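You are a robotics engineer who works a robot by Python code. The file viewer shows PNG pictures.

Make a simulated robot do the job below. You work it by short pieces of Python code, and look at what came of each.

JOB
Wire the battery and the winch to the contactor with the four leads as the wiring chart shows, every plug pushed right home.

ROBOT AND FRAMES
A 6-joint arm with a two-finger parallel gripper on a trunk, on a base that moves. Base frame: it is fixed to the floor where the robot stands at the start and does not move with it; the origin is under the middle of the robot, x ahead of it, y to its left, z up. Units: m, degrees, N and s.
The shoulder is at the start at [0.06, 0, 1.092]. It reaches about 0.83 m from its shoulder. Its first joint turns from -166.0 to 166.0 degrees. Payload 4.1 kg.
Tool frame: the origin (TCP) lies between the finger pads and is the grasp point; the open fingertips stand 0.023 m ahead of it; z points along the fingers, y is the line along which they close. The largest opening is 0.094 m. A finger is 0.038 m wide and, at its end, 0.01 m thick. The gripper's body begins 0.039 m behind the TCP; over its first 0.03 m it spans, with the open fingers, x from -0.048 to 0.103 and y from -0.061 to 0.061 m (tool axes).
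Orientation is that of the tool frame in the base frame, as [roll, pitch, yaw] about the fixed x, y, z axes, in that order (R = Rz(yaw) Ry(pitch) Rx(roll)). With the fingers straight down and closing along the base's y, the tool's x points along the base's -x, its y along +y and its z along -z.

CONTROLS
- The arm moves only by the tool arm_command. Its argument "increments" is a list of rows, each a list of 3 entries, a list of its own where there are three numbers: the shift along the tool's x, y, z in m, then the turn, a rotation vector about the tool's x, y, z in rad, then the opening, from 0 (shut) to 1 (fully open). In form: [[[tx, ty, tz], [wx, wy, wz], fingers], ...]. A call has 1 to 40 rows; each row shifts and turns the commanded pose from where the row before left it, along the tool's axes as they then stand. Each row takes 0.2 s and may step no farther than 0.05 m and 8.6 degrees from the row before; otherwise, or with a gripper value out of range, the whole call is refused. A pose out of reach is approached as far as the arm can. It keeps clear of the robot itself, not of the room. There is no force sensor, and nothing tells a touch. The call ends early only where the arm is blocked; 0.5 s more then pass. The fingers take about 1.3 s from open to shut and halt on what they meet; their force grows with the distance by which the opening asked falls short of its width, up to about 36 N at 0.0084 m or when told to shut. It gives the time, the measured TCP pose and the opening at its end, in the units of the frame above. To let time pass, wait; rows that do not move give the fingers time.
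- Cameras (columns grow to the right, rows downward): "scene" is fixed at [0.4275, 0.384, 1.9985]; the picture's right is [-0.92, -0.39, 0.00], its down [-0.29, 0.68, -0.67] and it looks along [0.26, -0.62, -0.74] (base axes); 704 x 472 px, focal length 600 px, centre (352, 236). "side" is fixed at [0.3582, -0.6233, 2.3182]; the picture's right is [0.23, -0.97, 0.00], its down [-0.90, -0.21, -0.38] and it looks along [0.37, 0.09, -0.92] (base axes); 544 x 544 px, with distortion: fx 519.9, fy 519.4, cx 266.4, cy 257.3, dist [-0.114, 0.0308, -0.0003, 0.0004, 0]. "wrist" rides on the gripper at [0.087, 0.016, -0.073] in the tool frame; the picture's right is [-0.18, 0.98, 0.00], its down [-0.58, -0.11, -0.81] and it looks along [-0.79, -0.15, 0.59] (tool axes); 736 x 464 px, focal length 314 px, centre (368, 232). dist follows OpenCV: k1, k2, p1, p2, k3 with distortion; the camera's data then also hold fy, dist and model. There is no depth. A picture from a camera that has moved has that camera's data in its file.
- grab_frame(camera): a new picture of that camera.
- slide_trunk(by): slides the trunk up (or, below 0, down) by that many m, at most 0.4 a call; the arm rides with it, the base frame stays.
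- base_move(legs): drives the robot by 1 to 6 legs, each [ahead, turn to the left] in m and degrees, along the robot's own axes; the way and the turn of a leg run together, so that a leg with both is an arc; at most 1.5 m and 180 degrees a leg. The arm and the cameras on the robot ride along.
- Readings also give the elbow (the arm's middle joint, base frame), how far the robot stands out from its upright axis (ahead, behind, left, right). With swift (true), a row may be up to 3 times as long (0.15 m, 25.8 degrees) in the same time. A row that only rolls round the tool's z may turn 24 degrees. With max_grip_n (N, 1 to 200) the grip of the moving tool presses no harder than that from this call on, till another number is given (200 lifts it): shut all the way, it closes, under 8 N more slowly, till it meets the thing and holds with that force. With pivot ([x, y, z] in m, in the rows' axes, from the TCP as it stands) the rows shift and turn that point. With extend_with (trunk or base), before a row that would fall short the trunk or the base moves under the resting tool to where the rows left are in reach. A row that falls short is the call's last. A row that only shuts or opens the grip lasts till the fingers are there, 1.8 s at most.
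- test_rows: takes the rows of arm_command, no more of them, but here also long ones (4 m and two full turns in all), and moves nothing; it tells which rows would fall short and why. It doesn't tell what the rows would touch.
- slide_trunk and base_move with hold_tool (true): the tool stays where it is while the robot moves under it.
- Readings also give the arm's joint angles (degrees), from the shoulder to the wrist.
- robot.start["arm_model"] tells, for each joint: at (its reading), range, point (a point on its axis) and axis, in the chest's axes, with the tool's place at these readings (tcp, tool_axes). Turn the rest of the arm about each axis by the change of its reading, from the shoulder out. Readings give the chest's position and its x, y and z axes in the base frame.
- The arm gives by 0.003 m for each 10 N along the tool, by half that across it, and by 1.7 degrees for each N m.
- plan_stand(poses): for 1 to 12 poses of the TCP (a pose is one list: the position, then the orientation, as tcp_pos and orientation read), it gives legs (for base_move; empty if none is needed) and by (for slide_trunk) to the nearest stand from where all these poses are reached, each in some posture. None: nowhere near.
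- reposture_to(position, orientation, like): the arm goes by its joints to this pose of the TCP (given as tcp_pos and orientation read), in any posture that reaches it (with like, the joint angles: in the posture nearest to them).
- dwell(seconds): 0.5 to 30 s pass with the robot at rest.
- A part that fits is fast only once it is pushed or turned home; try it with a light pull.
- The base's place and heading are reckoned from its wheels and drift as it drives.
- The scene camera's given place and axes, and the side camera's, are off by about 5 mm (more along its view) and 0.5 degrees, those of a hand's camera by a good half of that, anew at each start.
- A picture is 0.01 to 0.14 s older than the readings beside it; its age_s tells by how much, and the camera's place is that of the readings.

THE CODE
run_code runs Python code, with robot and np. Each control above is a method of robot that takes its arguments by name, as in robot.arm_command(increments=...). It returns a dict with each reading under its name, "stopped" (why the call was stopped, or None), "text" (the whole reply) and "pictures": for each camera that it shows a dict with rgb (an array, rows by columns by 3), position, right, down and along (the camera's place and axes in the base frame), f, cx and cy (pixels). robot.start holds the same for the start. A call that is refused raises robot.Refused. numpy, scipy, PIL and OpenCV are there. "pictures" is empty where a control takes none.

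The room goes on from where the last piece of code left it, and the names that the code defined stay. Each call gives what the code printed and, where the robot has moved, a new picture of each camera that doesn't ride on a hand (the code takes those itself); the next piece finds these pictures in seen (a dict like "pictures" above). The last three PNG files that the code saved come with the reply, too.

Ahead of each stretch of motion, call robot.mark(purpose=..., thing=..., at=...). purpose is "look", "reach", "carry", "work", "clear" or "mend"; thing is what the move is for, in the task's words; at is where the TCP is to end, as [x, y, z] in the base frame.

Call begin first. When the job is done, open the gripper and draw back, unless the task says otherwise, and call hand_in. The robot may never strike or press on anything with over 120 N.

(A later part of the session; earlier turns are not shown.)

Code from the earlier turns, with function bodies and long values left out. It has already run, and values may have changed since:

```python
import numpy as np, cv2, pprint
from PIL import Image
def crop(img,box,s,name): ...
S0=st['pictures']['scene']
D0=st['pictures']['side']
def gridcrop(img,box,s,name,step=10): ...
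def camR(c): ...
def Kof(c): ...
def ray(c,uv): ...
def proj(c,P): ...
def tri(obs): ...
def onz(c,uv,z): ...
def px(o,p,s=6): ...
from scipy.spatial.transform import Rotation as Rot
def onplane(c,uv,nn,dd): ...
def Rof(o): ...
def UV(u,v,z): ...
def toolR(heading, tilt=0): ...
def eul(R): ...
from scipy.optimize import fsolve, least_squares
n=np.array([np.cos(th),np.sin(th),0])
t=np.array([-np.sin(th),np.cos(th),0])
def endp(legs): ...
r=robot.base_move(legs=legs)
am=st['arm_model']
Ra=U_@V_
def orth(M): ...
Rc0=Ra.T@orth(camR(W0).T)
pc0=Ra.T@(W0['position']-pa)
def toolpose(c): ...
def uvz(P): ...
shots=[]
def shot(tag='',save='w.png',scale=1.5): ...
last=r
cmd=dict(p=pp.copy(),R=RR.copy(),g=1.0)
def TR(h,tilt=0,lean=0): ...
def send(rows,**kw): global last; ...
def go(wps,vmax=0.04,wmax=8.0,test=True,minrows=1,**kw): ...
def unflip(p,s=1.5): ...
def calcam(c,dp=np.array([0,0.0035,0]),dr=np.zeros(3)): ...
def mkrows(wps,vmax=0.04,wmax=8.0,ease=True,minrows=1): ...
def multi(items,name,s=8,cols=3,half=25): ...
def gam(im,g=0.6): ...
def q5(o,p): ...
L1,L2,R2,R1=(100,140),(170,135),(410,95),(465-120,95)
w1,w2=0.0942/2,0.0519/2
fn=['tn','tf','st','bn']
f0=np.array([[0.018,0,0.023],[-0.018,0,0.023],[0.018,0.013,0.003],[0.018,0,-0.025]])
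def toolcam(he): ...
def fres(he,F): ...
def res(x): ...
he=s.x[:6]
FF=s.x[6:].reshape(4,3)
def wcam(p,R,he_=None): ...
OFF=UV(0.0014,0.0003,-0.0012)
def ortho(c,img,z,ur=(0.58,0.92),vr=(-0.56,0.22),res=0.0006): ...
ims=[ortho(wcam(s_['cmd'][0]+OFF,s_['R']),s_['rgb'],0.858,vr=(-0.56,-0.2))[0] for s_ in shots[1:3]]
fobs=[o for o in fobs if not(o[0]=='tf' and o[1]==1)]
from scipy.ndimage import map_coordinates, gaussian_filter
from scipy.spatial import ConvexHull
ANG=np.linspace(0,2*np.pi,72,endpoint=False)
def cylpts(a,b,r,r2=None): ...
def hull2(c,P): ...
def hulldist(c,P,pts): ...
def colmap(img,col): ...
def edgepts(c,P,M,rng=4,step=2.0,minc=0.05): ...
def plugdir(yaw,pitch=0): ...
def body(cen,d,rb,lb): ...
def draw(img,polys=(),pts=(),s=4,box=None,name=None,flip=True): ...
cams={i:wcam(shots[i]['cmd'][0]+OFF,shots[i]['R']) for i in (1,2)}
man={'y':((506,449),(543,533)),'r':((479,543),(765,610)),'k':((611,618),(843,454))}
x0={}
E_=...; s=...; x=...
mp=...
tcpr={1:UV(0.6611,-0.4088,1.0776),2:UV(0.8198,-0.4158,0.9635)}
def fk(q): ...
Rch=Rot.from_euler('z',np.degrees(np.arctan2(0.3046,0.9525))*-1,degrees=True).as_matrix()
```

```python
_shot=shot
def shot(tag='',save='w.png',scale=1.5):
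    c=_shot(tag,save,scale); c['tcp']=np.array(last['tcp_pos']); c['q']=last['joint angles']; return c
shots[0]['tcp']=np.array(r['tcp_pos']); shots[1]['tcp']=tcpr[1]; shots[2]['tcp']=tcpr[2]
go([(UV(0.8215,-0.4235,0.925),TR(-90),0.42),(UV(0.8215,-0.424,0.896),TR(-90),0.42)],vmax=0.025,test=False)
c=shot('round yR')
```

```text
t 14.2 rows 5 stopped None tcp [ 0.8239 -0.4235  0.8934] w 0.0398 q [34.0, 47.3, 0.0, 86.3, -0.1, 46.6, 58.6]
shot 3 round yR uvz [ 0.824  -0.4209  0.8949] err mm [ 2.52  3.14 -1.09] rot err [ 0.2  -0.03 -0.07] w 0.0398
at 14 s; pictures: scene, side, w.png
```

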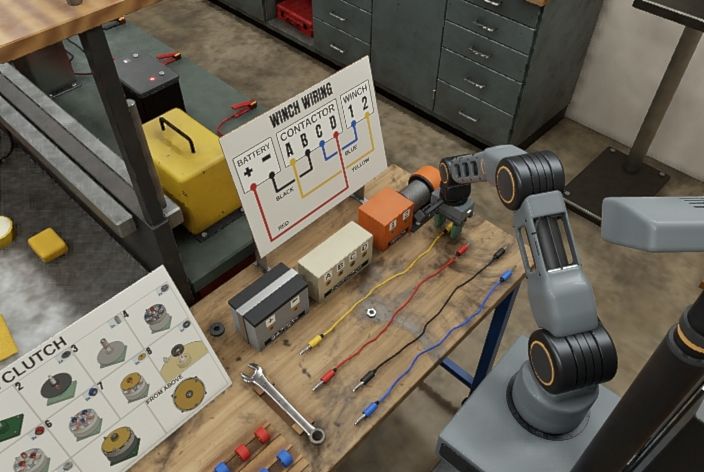

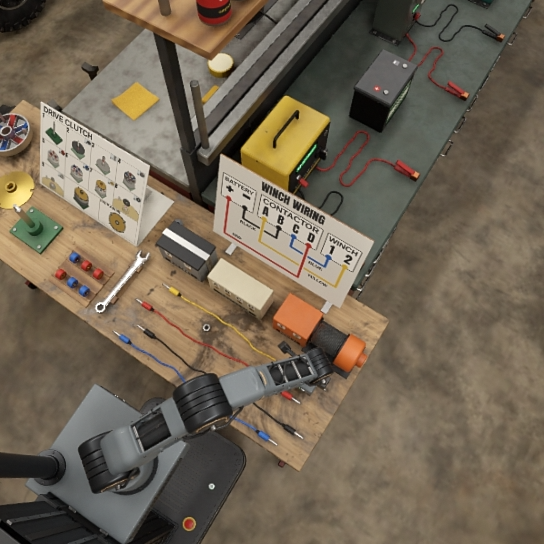

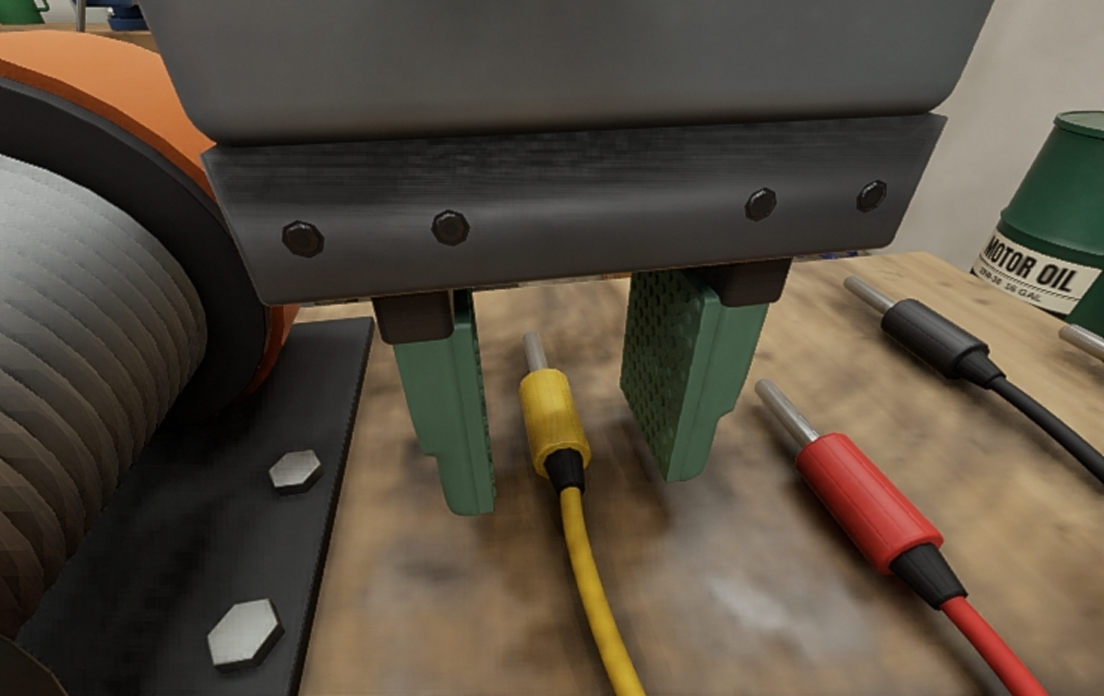

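```python
dims=dict(rb=0.008,lb=0.030,lp=0.028,rp=0.003)
def tailpts(cen,d,D=None):
    D=D or dims; a=cen-d*D['lb']/2; return cylpts(a,a-d*0.011,0.0058,0.004)
def pinpts(cen,d,D=None):
    D=D or dims; a=cen+d*D['lb']/2; rp=D['rp']; tip=a+d*(D['lp']-rp)
    return np.concatenate([cylpts(a,tip,rp)]+[cylpts(tip+d*rp*np.sin(x_),tip+d*rp*np.sin(x_+0.3),rp*np.cos(x_),rp*np.cos(x_+0.3)) for x_ in (0.3,0.9)]+[(tip+d*rp)[None]])
def fingerpts(w,sg):
    return np.array([[x_,sg*(w/2+y_),z_] for x_ in (-0.0185,0.0185) for y_,z_ in ((0.0005,0.0235),(0.011,0.0235),(0.0135,0.001),(0.0135,-0.04),(0.0005,-0.04))])
def visible(pts,w,m=1.5):
    c=toolcam(he); ok=np.ones(len(pts),bool)
    for sg in (-1,1): ok&=hulldist(c,fingerpts(w,sg),pts)>m
    ok&=pts[:,1]<(296-(pts[:,0]-148)*0.0842)-m
    return ok
def bodyedges(c,sh,col,cen,d,rng=3,D=None):
    D=D or dims
    e=edgepts(c,body(cen,d,D['rb'],D['lb']),colmap(sh['rgb'],col),rng=rng)
    if len(e)==0: return e
    e=e[(hulldist(c,tailpts(cen,d,D),e)>1.5)&visible(e,sh['width'])]
    return e
def pinM(img):
    f=img.astype(float)+1; return -(f[...,0]-f[...,2])/(f[...,0]+30)
def pinedges(c,sh,cen,d,rng=2,D=None):
    D=D or dims
    e=edgepts(c,pinpts(cen,d,D),pinM(sh['rgb']),rng=rng,step=1.5,minc=0.06)
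    if len(e)==0: return e
    return e[(hulldist(c,body(cen,d,D['rb'],D['lb']),e)>2.5)&visible(e,sh['width'])]
def prior(sh): return (sh['p']+sh['tcp'])/2
ids=[1,2,3]; cols='yrk'
bolts=[[(1,unflip((476,396))),(2,unflip((354,580))),(3,unflip((295,467)))],[(1,unflip((431,408))),(3,unflip((245,631)))]]
def unpack(x):
    he_=x[:6]; F=x[6:18].reshape(4,3); dp=x[18:27].reshape(3,3); pl=x[27:39].reshape(3,4); D=dict(zip(['rb','lb','lp','rp'],x[39:43])); bo=x[43:49].reshape(2,3)
    cs={i:wcam(prior(shots[i])+dp[j],shots[i]['R'],he_) for j,i in enumerate(ids)}
    return he_,F,dp,pl,D,bo,cs
x=np.r_[he,FF.ravel(),np.zeros(9),[0.824,-0.4325,0.8695,-1.57,0.7565,-0.3925,0.8695,-1.56,0.6825,-0.4495,0.8695,-1.57],0.008,0.030,0.028,0.003,0.894,-0.429,0.87,0.894,-0.389,0.87]
for it in range(4):
    he_,F,dp,pl,D,bo,cs=unpack(x)
    EB=[(j,i,bodyedges(cs[i],shots[i],cols[j],UV(*pl[j,:3]),plugdir(pl[j,3]),5 if it<2 else 2,D)) for j in range(3) for i in ids]
    EP=[(j,i,pinedges(cs[i],shots[i],UV(*pl[j,:3]),plugdir(pl[j,3]),2,D)) for j in range(3) for i in ids] if it>=2 else []
    def f(x):
        he_,F,dp,pl,D,bo,cs=unpack(x)
        r_=[fres(he_,F),he_[:3]/0.003,he_[3:]/0.0052,dp.ravel()/0.0006,(pl[:,2]-pl[:,2].mean())/0.0001,[(D['lp']-0.028)/0.003,(D['rp']-0.003)/0.001]]
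        r_+=[hulldist(cs[i],body(UV(*pl[j,:3]),plugdir(pl[j,3]),D['rb'],D['lb']),e)/0.8 for j,i,e in EB if len(e)]
        r_+=[hulldist(cs[i],pinpts(UV(*pl[j,:3]),plugdir(pl[j,3]),D),e)/1.2 for j,i,e in EP if len(e)]
        r_+=[(proj(cs[i],UV(*b))-uv)/0.7 for b,o in zip(bo,bolts) for i,uv in o]
        return np.concatenate(r_)
    s=least_squares(f,x,x_scale=1e-3,loss='soft_l1',f_scale=1.5,max_nfev=15); x=s.x
he_,F,dp,pl,D,bo,cs=unpack(x)
print('he',he_[:3]*1000,np.degrees(he_[3:])); print(F.round(4)); print(pl.round(4),D,bo.round(4))
for j,i in enumerate(ids):
    P=prior(shots[i])+dp[j]; print(i,'true-cam',(1000*uvz(P-shots[i]['p'])).round(2),'true-tcp',(1000*uvz(P-shots[i]['tcp'])).round(2),'true-cmd',(1000*uvz(P-shots[i]['cmd'][0])).round(2))
print('plug in tool',shots[3]['R'].T@(UV(*pl[0,:3])-prior(shots[3])-dp[2]))
for i,box,nm in ((1,(270,20,450,200),'a.png'),(2,(140,0,420,220),'b.png'),(3,(60,40,420,290),'c.png')):
    draw(shots[i]['rgb'],[hull2(cs[i],g_)[0] for j in range(3) for g_ in (body(UV(*pl[j,:3]),plugdir(pl[j,3]),D['rb'],D['lb']),pinpts(UV(*pl[j,:3]),plugdir(pl[j,3]),D),tailpts(UV(*pl[j,:3]),plugdir(pl[j,3]),D))],np.concatenate([e for j,ii,e in EB+EP if ii==i]),4 if i<3 else 3.5,box,nm)
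```

```text
he [-2.02993586  3.5726849   0.65300074] [-0.29469524  0.26875132  0.11389173]
[[ 0.0186  0.001   0.023 ]
 [-0.0186  0.0009  0.023 ]
 [ 0.0186  0.0133  0.0011]
 [ 0.018   0.0008 -0.0282]]
[[ 0.8253 -0.4333  0.8675 -1.5733]
 [ 0.7558 -0.393   0.8675 -1.5567]
 [ 0.6822 -0.4488  0.8673 -1.5808]] {'rb': np.float64(0.007634134492678098), 'lb': np.float64(0.03012378833347214), 'lp': np.float64(0.029510911593524355), 'rp': np.float64(0.002247696568152211)} [[ 0.8944 -0.4288  0.8675]
 [ 0.8948 -0.3888  0.8665]]
1 true-cam [ 0.53 -0.48  0.39] true-tcp [-0.14  0.81  0.54] true-cmd [ 0.96  2.01 -1.86]
2 true-cam [-0.89 -0.14 -1.19] true-tcp [0.8  0.15 0.47] true-cmd [ 2.6  -0.65 -1.03]
3 true-cam [-0.22 -1.47 -0.83] true-tcp [-0.09  1.13  0.68] true-cmd [ 2.3   1.67 -1.92]
plug in tool [-0.01100445  0.0016274   0.02657693]
at 14 s; pictures: a.png, b.png, c.png
```

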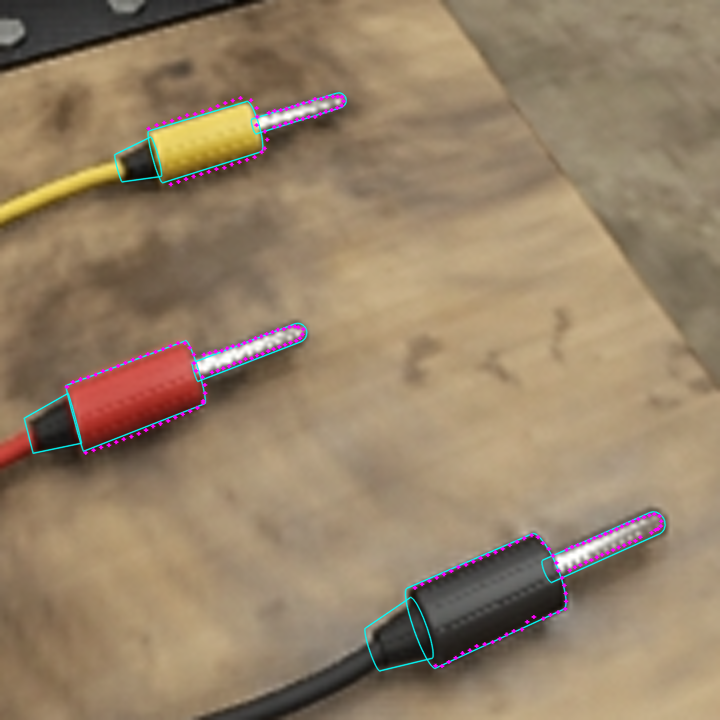

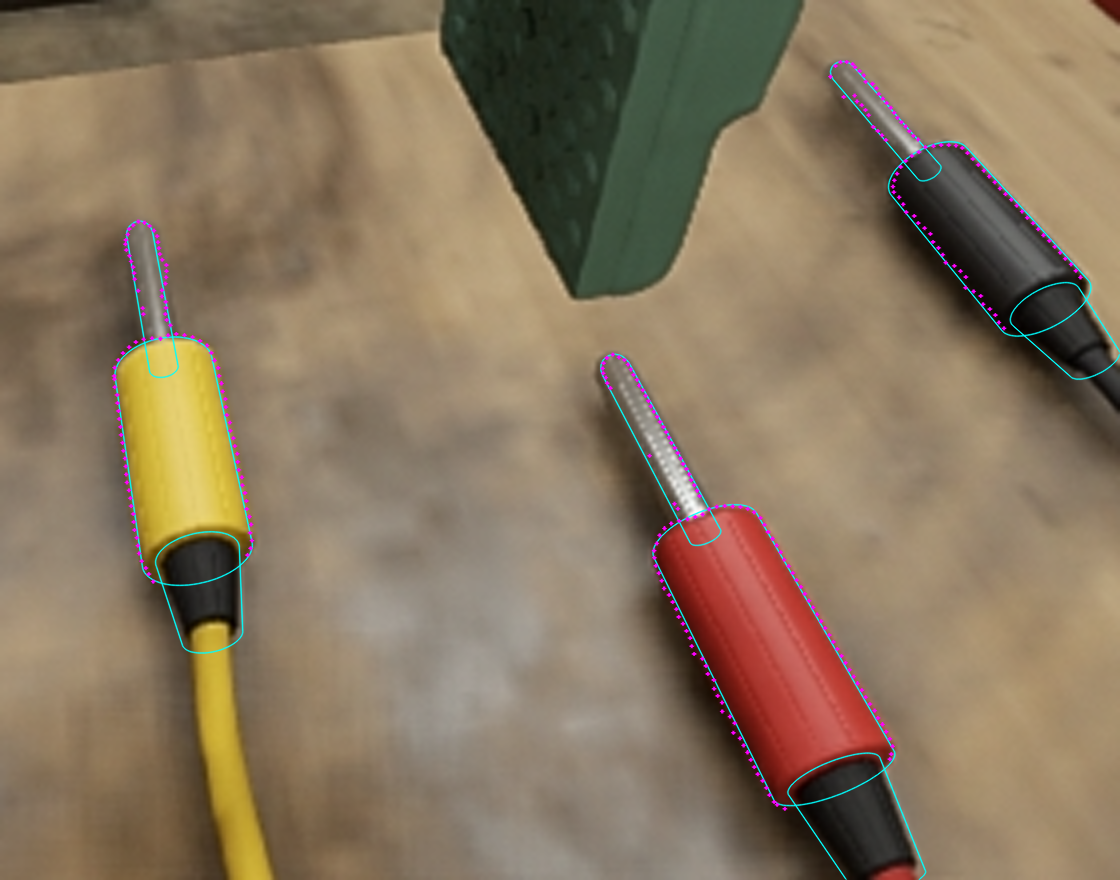

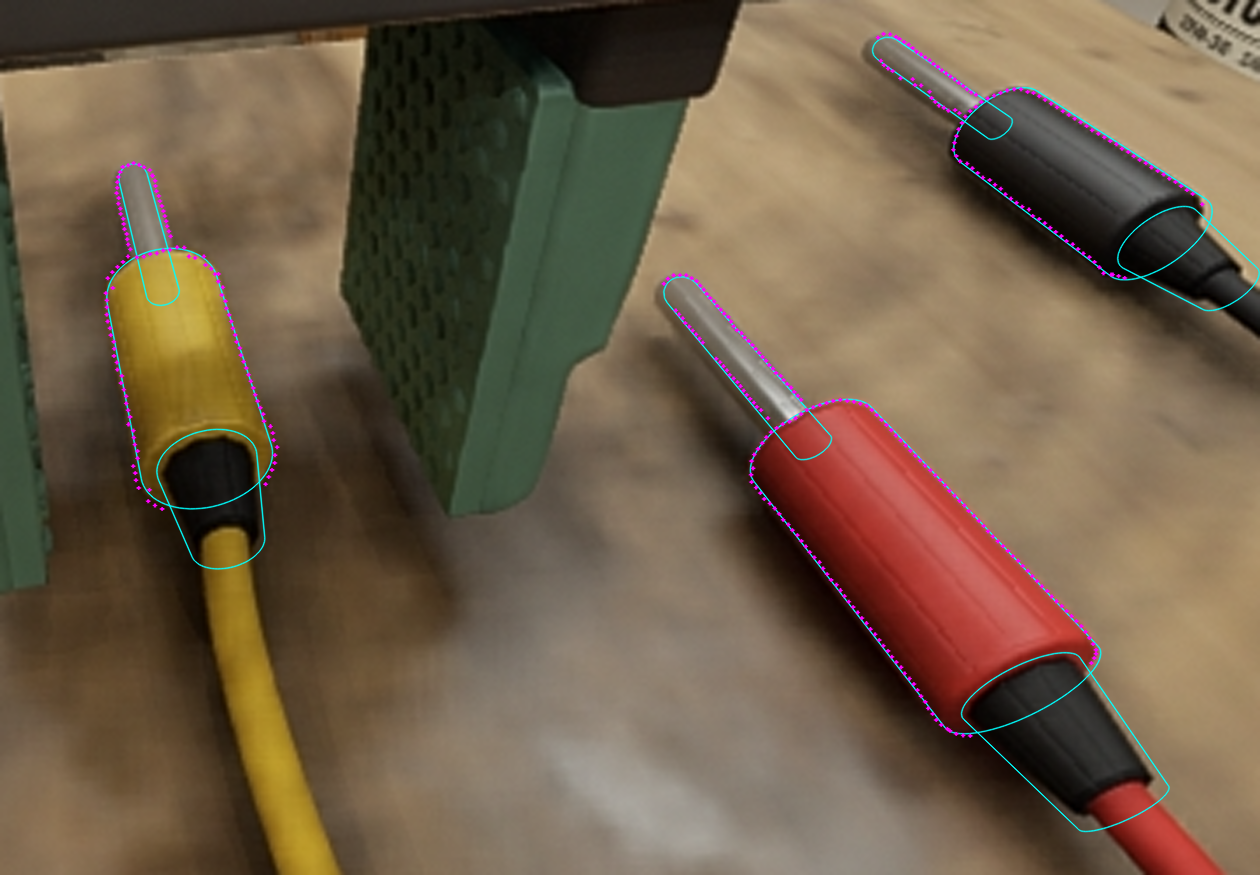

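```python
he=he_.copy(); FF=F.copy(); dims=dict(rb=0.0076,lb=0.030,lp=0.0297,rp=0.0025); ZP=0.8675
for j,i in enumerate(ids): shots[i]['true']=prior(shots[i])+dp[j]
def tailpts(cen,d,D=None):
    D=D or dims; a=cen-d*D['lb']/2; return cylpts(a,a-d*0.010,0.0052,0.0033)
g0=cmd['g']
send([[[-0.0003,0.001,0.006],[0,0,0],g0],[[-0.0002,0.0005,0.003],[0,0,0],g0],[[0,0,0],[0,0,0],0.0]])
c=shot('gripped yR')
```

```text
t 15.8 rows 3 stopped None tcp [ 0.8233 -0.4241  0.8862] w 0.0145 q [34.0, 48.5, 0.0, 85.8, -0.1, 46.0, 58.5]
shot 4 gripped yR uvz [ 0.8253 -0.4228  0.8861] err mm [ 2.28  1.74 -0.87] rot err [0.26 0.04 0.04] w 0.0145
at 16 s; pictures: scene, side, w.png
```

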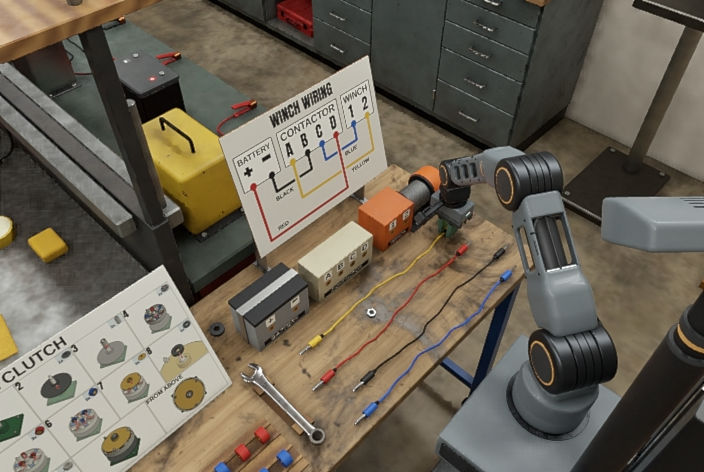

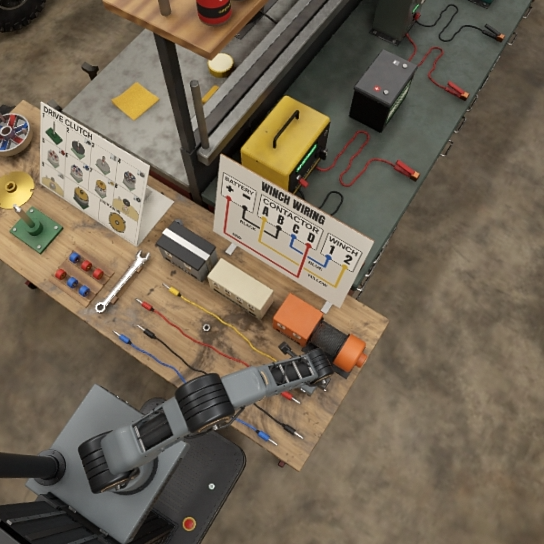

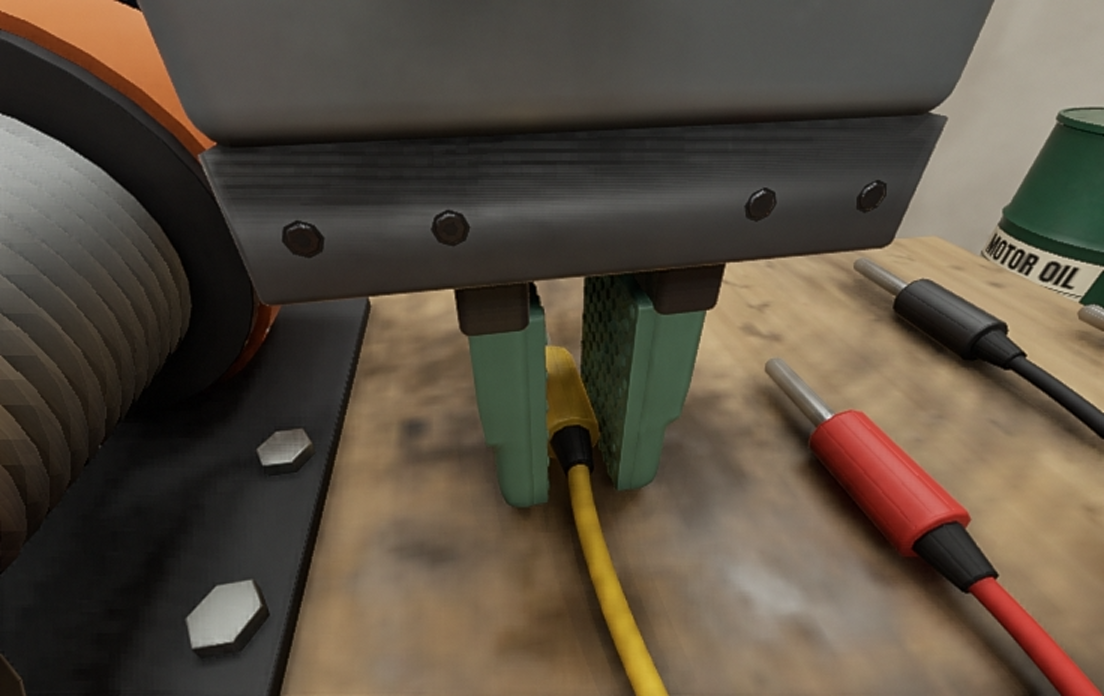

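```python
def inhand(sh,col,x0=(-0.011,0.0176),show=None,free_pitch=True):
    c=toolcam(he); x=np.array([x0[0],0,x0[1],0.])
    dd=lambda x:np.array([-np.cos(x[3]),0,-np.sin(x[3])])   # pitch>0: pin up
    for it in range(3):
        cen=x[:3]; e=edgepts(c,body(cen,dd(x),dims['rb'],dims['lb']),colmap(sh['rgb'],col),rng=4 if it==0 else 2,step=1.5)
        e=e[(hulldist(c,tailpts(cen,dd(x)),e)>1.5)&(hulldist(c,fingerpts(sh['width'],1),e)>2)]
        f=lambda x:np.r_[hulldist(c,body(x[:3],dd(x),dims['rb'],dims['lb']),e)/0.8,x[1]/0.0002,(x[2]-x0[1])/0.0007,x[3]/(0.03 if free_pitch else 1e-4)]
        x=least_squares(f,x,x_scale=1e-3,loss='soft_l1').x
    print('in hand',(x[:3]*1000).round(2),'pitch',np.degrees(x[3]).round(2),'n',len(e))
    if show: draw(sh['rgb'],[hull2(c,g_)[0] for g_ in (body(x[:3],dd(x),dims['rb'],dims['lb']),pinpts(x[:3],dd(x)),tailpts(x[:3],dd(x)))],e,7,(310,130,410,290),show)
    return x
ih=inhand(shots[4],'y',(-0.0107,0.0179),show='b.png')
robot.mark(purpose='carry',thing='yellow lead, plug for winch 2',at=UV(0.832,-0.335,0.930).round(3).tolist())
go([(UV(0.821,-0.421,0.912),TR(-86),0),(UV(0.803,-0.378,0.955),TR(-8),0)])
c=shot('carry yR')
ih=inhand(c,'y',(-0.0107,0.0179))
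```

```text
in hand [-7.1  -0.03 15.23] pitch -5.43 n 52
test: every row is in reach
t 18.7 rows 12 stopped None tcp [ 0.8051 -0.3783  0.9535] w 0.0144 q [30.6, 34.9, 0.0, 96.8, 0.0, 48.2, -19.9]
shot 5 carry yR uvz [ 0.8056 -0.3775  0.9532] err mm [ 2.55  0.53 -1.84] rot err [ 0.08 -0.15  0.06] w 0.0144
in hand [-8.74 -0.17 16.24] pitch 1.01 n 55
at 19 s; pictures: scene, side, b.png, w.png
```

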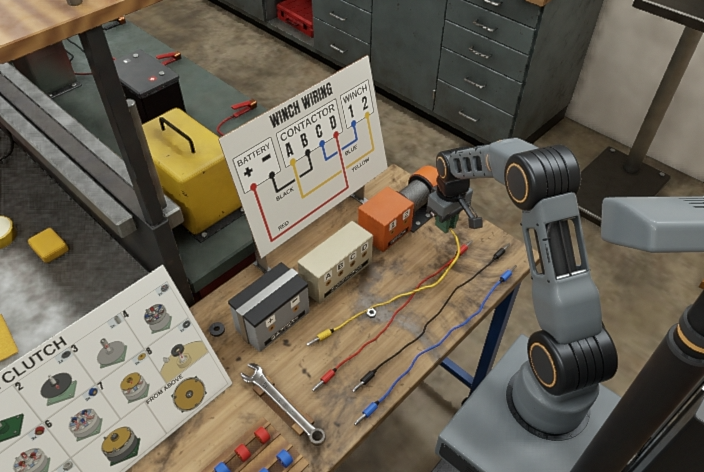

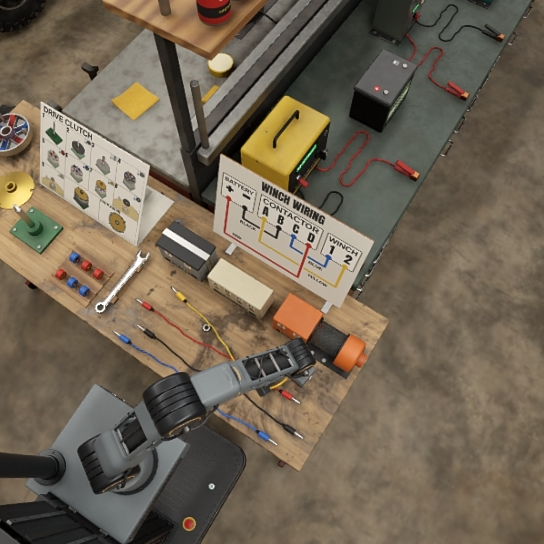

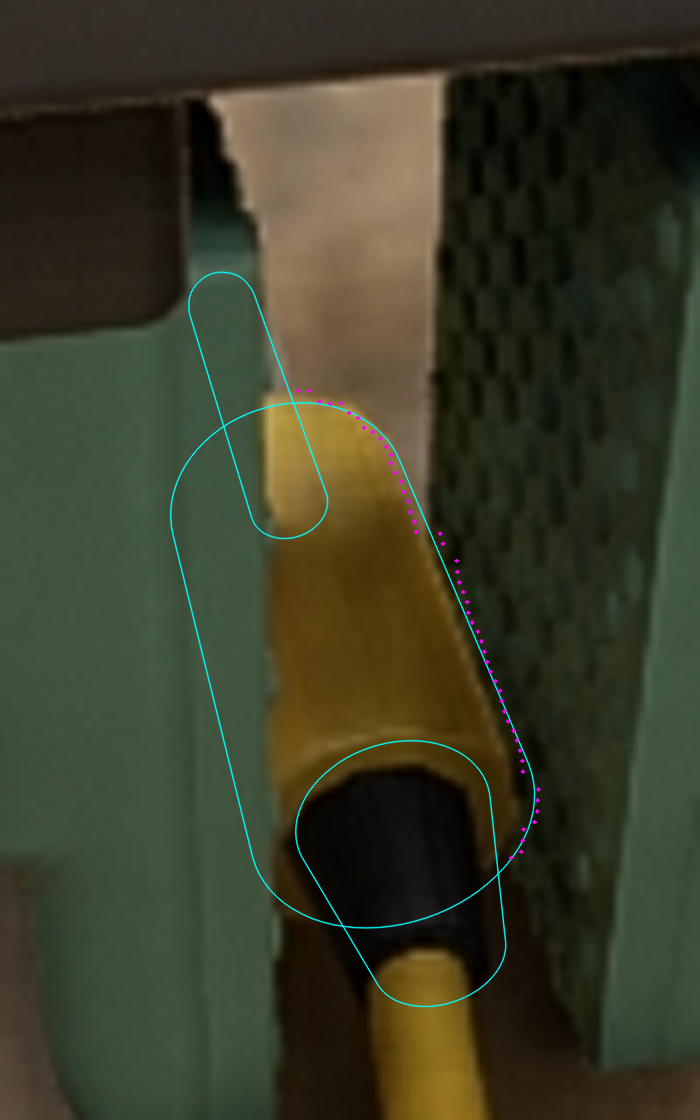

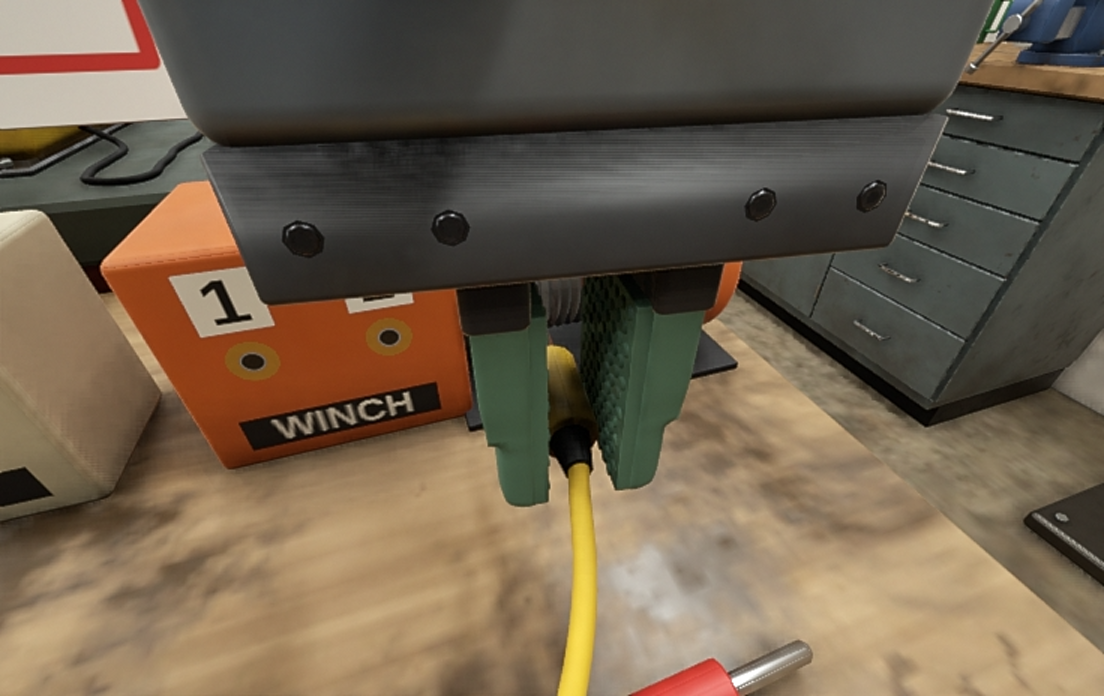

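```python
def up(img,box,s): 
    x0,y0,x1,y1=box; return cv2.resize(img[y0:y1,x0:x1],None,fx=s,fy=s,interpolation=cv2.INTER_CUBIC)
def nutcmp(name='a.png',pics=None):
    pics=pics or seen
    a=np.hstack([up(S0['rgb'],(345,290,400,335),9),up(pics['scene']['rgb'],(345,290,400,335),9)])
    b=np.hstack([up(D0['rgb'],(178,305,233,350),9),up(pics['side']['rgb'],(178,305,233,350),9)])
    Image.fromarray(np.vstack([a,b])).save(name)
nutcmp()
Image.fromarray(np.hstack([up(gam(shots[i]['rgb']),(320,130,400,290),6)[::-1,::-1] for i in (4,5)])).save('b.png')
gridcrop(seen['scene']['rgb'],(280,170,520,380),5,'c.png')
```

```text
at 19 s; pictures: a.png, b.png, c.png
```

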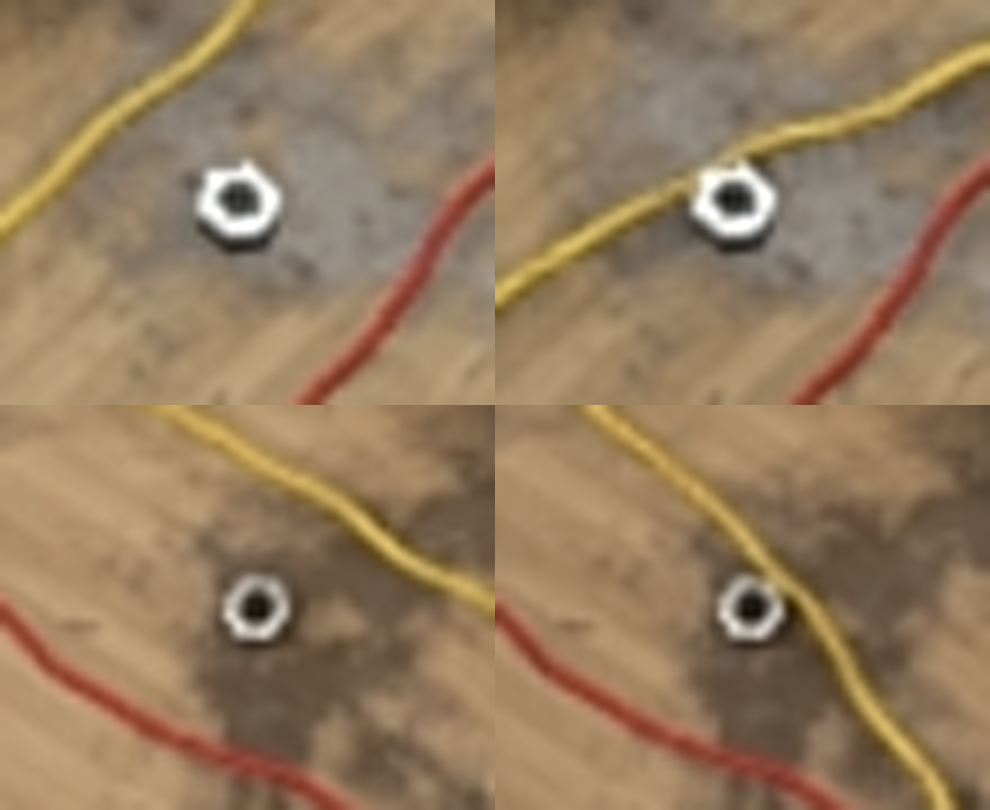

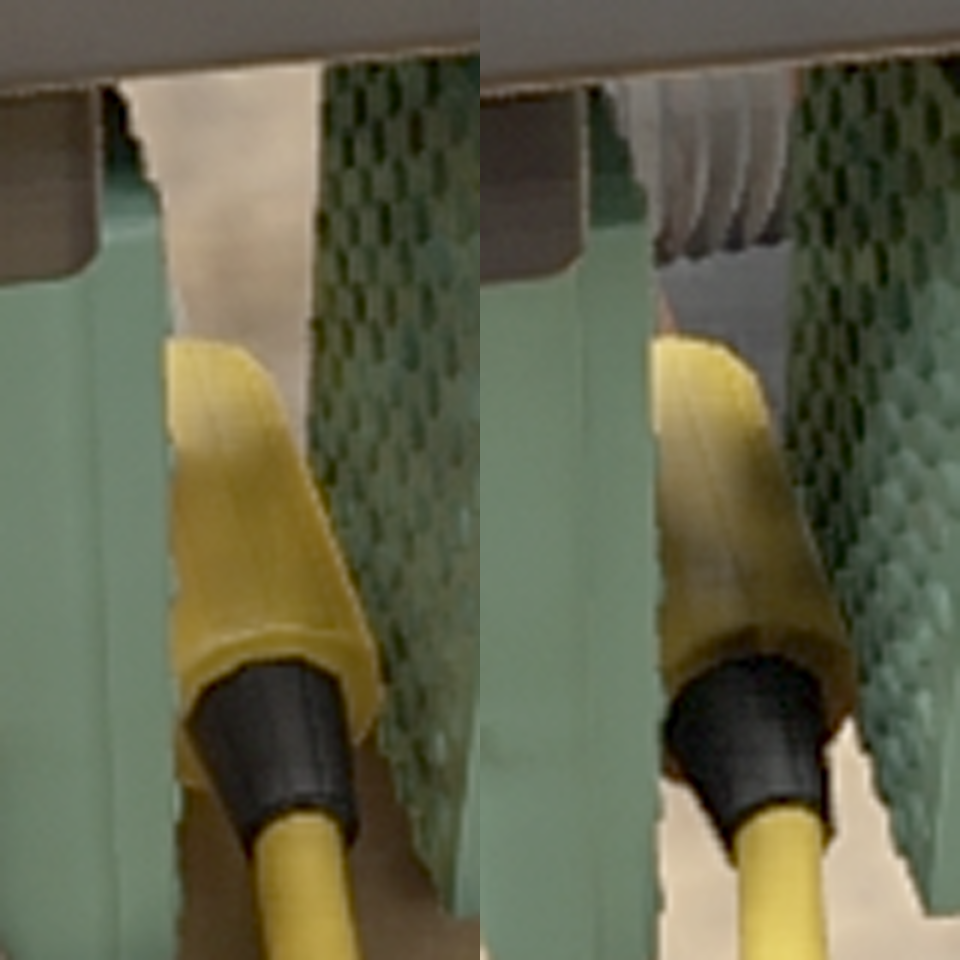

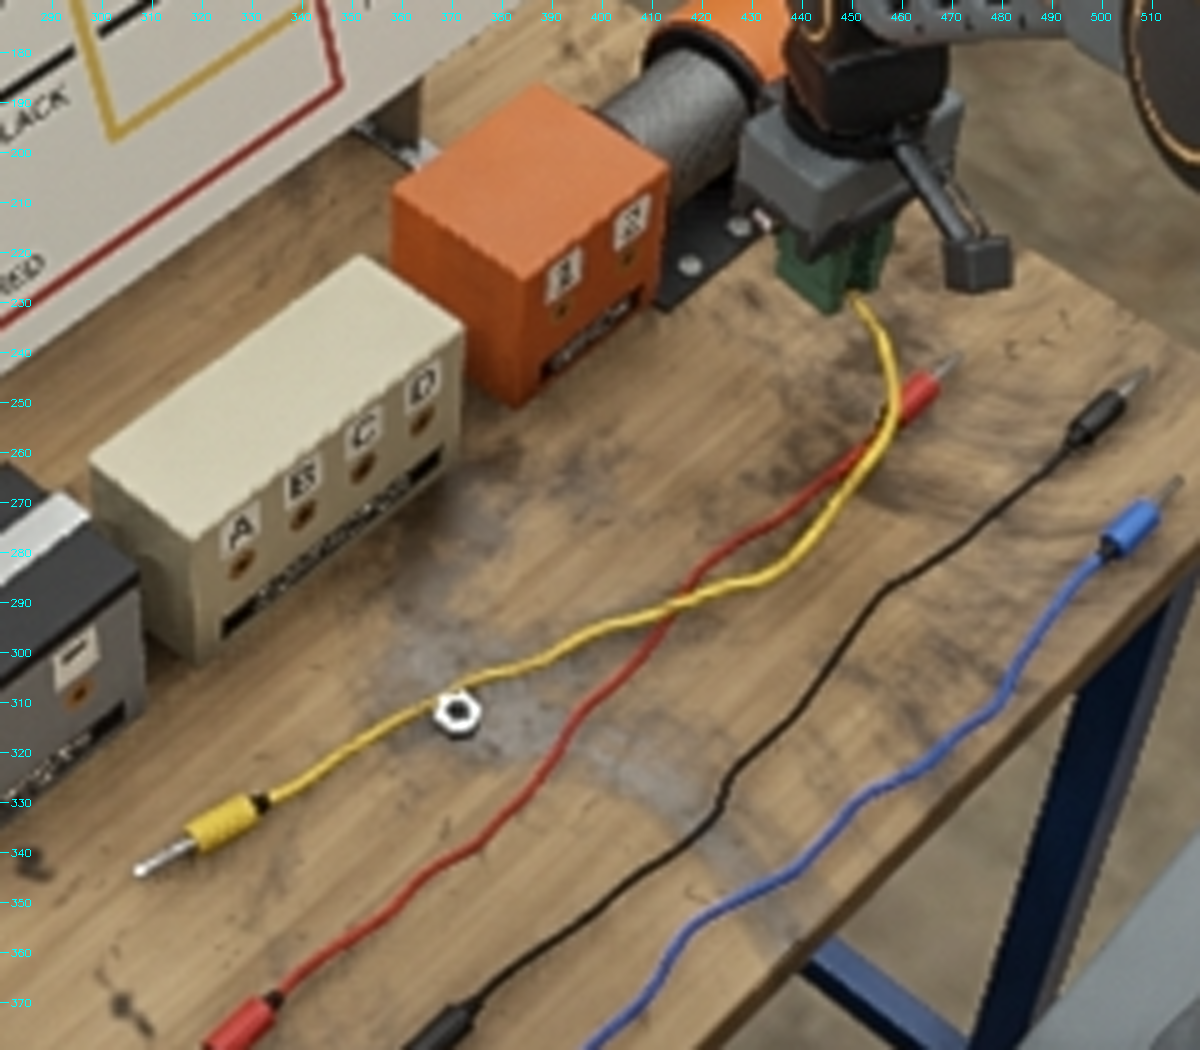

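```python
def facerect(c,img,u0,vr,zr,res=0.0002):
    vs=np.arange(vr[1],vr[0],-res); zs=np.arange(zr[1],zr[0],-res)
    Z,V=np.meshgrid(zs,vs,indexing='ij'); P=u0*n+V.reshape(-1,1)*t+Z.reshape(-1,1)*np.array([0,0,1.])
    m=proj(c,P).reshape(*Z.shape,2).astype(np.float32)
    return cv2.remap(img,m[...,0],m[...,1],cv2.INTER_CUBIC)
def socket(c,img,uv,u0=0.895,rr=(0.002,0.005),verbose=True,arc=None):
    G=img.astype(float)[...,0]*0.5+img.astype(float)[...,1]*0.5
    P=onplane(c,uv,n,u0); an=np.linspace(0,2*np.pi,48,endpoint=False); rs=np.arange(rr[0],rr[1],0.00005)
    for it in range(4):
        pts=[]
        for a in an:
            d=np.cos(a)*t+np.sin(a)*np.array([0,0,1.]); xy=proj(c,P+np.outer(rs,d)); v=map_coordinates(G,[xy[:,1],xy[:,0]],order=1)
            g_=v[10:]-v[:-10]; i=np.argmax(g_); ww=np.clip(g_-0.6*g_[i],0,None); ww[abs(np.arange(len(g_))-i)>12]=0
            if g_[i]>3: pts.append((ww@rs[5:-5])/ww.sum()*np.array([np.cos(a),np.sin(a)]))
        pts=np.array(pts); s=least_squares(lambda x:(np.linalg.norm(pts-x[:2],axis=1)-x[2])*1000,[0,0,0.003],loss='soft_l1',f_scale=0.1,x_scale=1e-3)
        P=P+s.x[0]*t+s.x[1]*np.array([0,0,1.])
    if verbose: print(' socket',uvz(P).round(4),'r',round(s.x[2]*1000,2),'rms',np.std(s.fun).round(2))
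    return proj(c,P)
def camof(i): sh=shots[i]; return wcam(sh.get('true',prior(sh)),sh['R'])
def localize(i,plugs,pts=(),sig=0.0006):
    sh=shots[i]; dp=np.zeros(3)
    for it in range(3):
        c=wcam(prior(sh)+dp,sh['R']); EB=[(p_,bodyedges(c,sh,col,UV(*p_[:3]),plugdir(p_[3]),4 if it==0 else 2)) for col,p_ in plugs]
        def f(dp):
            c=wcam(prior(sh)+dp,sh['R'])
            return np.concatenate([dp/sig]+[hulldist(c,body(UV(*p_[:3]),plugdir(p_[3]),dims['rb'],dims['lb']),e)/1.5 for p_,e in EB if len(e)]+[(proj(c,UV(*P))-uv)/0.5 for P,uv in pts])
        s=least_squares(f,dp,x_scale=1e-3,loss='soft_l1',f_scale=1.5); dp=s.x
    P=sh['true']=prior(sh)+dp
    print(i,'true',uvz(P).round(4),'true-cam',(1000*uvz(P-sh['p'])).round(2),'true-tcp',(1000*uvz(P-sh['tcp'])).round(2),'true-cmd',(1000*uvz(P-sh['cmd'][0])).round(2))
rest={'yR':pl[0].copy(),'rR':pl[1].copy(),'kR':pl[2].copy()}
localize(4,[('r',pl[1]),('k',pl[2])],[(bo[0],unflip((285,447))),(bo[1],unflip((228,614)))])
print('plug in tool',shots[4]['R'].T@(UV(*pl[0,:3])-shots[4]['true']))
localize(5,[('r',pl[1])])
c5=camof(5); c1=camof(1)
for uv in [(228,468),(350,445),(465,418),(108,493),(0,520)]: print('bottom',uvz(onz(c5,unflip(uv),0.860)).round(4))
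for uv in [(198,478),(100,505),(0,530)]: print('bottom1',uvz(onz(c1,unflip(uv),0.860)).round(4))
sock={}
sock[5,'1']=socket(c5,shots[5]['rgb'],unflip((253,361))); sock[5,'2']=socket(c5,shots[5]['rgb'],unflip((389,337)))
sock[1,'C']=socket(c1,shots[1]['rgb'],unflip((36,457))); sock[1,'D']=socket(c1,shots[1]['rgb'],unflip((112,439)))
Image.fromarray(facerect(c5,shots[5]['rgb'],0.895,(-0.38,-0.18),(0.84,0.97))).save('a.png')
Image.fromarray(facerect(c1,shots[1]['rgb'],0.895,(-0.28,-0.10),(0.84,0.97))).save('b.png')
```

```text
4 true [ 0.8244 -0.4232  0.8852] true-cam [-0.89 -0.41 -0.91] true-tcp [ 1.11  0.95 -0.99] true-cmd [ 1.39  1.33 -1.79]
plug in tool [-0.01018651  0.00105003  0.01770136]
5 true [ 0.8055 -0.3772  0.9531] true-cam [-0.08  0.31 -0.05] true-tcp [ 0.33  1.1  -0.39] true-cmd [ 2.48  0.84 -1.89]
bottom [ 0.8974 -0.2544  0.86  ]
bottom [ 0.8942 -0.305   0.86  ]
bottom [ 0.8943 -0.3583  0.86  ]
bottom [ 0.899  -0.2096  0.86  ]
bottom [ 0.8977 -0.1741  0.86  ]
bottom1 [ 0.8933 -0.2123  0.86  ]
bottom1 [ 0.893  -0.1519  0.86  ]
bottom1 [ 0.8952 -0.0956  0.86  ]
 socket [ 0.895  -0.2829  0.9139] r 3.6 rms 0.08
 socket [ 0.895  -0.3332  0.9138] r 3.61 rms 0.09
 socket [ 0.895  -0.1427  0.9136] r 3.44 rms 0.17
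 socket [ 0.895  -0.1827  0.9134] r 3.4 rms 0.14
at 19 s; pictures: a.png, b.png
```

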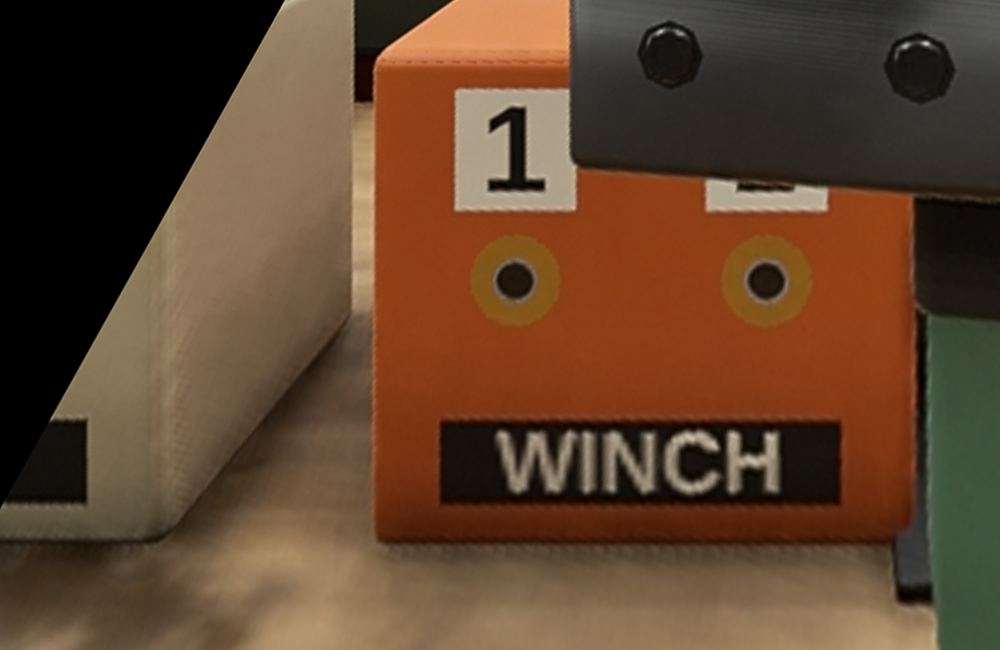

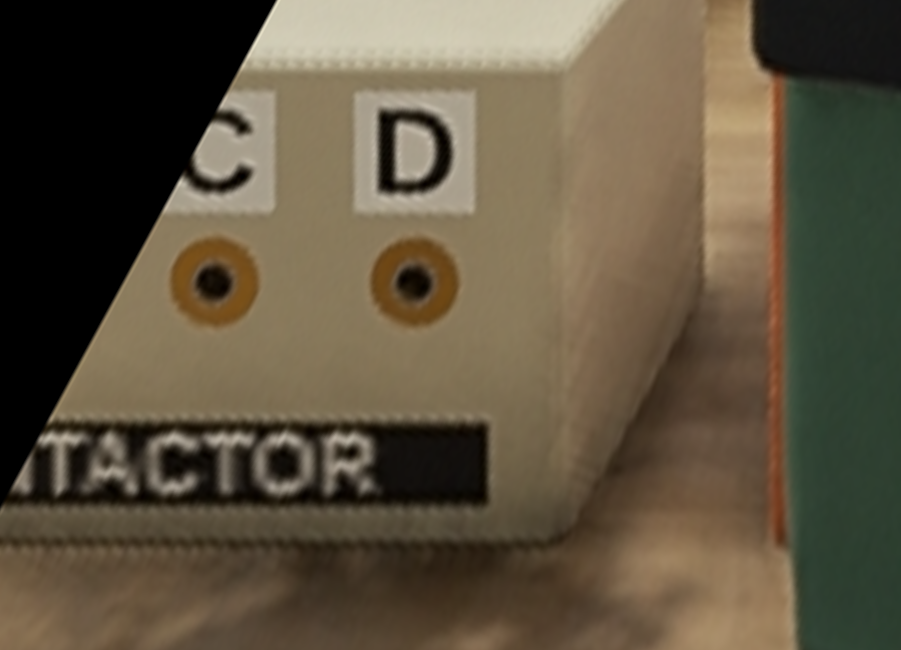

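```python
DC=np.array([0.0024,0.001,-0.0019])   # true - commanded, bench axes
def C_(u,v,z): return UV(*(np.array([u,v,z])-DC))
go([(C_(0.820,-0.340,0.936),TR(-1),0),(C_(0.833,-0.3333,0.9319),TR(0),0)],vmax=0.02,test=False)
c=shot('before 2'); c6=camof(6)
Image.fromarray(facerect(c6,c['rgb'],0.895,(-0.38,-0.18),(0.84,0.97))).save('a.png')
gridcrop(seen['scene']['rgb'],(375,185,455,255),12,'b.png')
```

```text
t 20.0 rows 5 stopped None tcp [ 0.8319 -0.3325  0.9303] w 0.0144 q [24.4, 38.1, 0.0, 95.8, -0.2, 46.0, -21.6]
shot 6 before 2 uvz [ 0.831  -0.332   0.9322] err mm [ 0.42  2.33 -1.6 ] rot err [0.14 0.03 0.22] w 0.0144
at 20 s; pictures: scene, side, w.png, a.png, b.png
```

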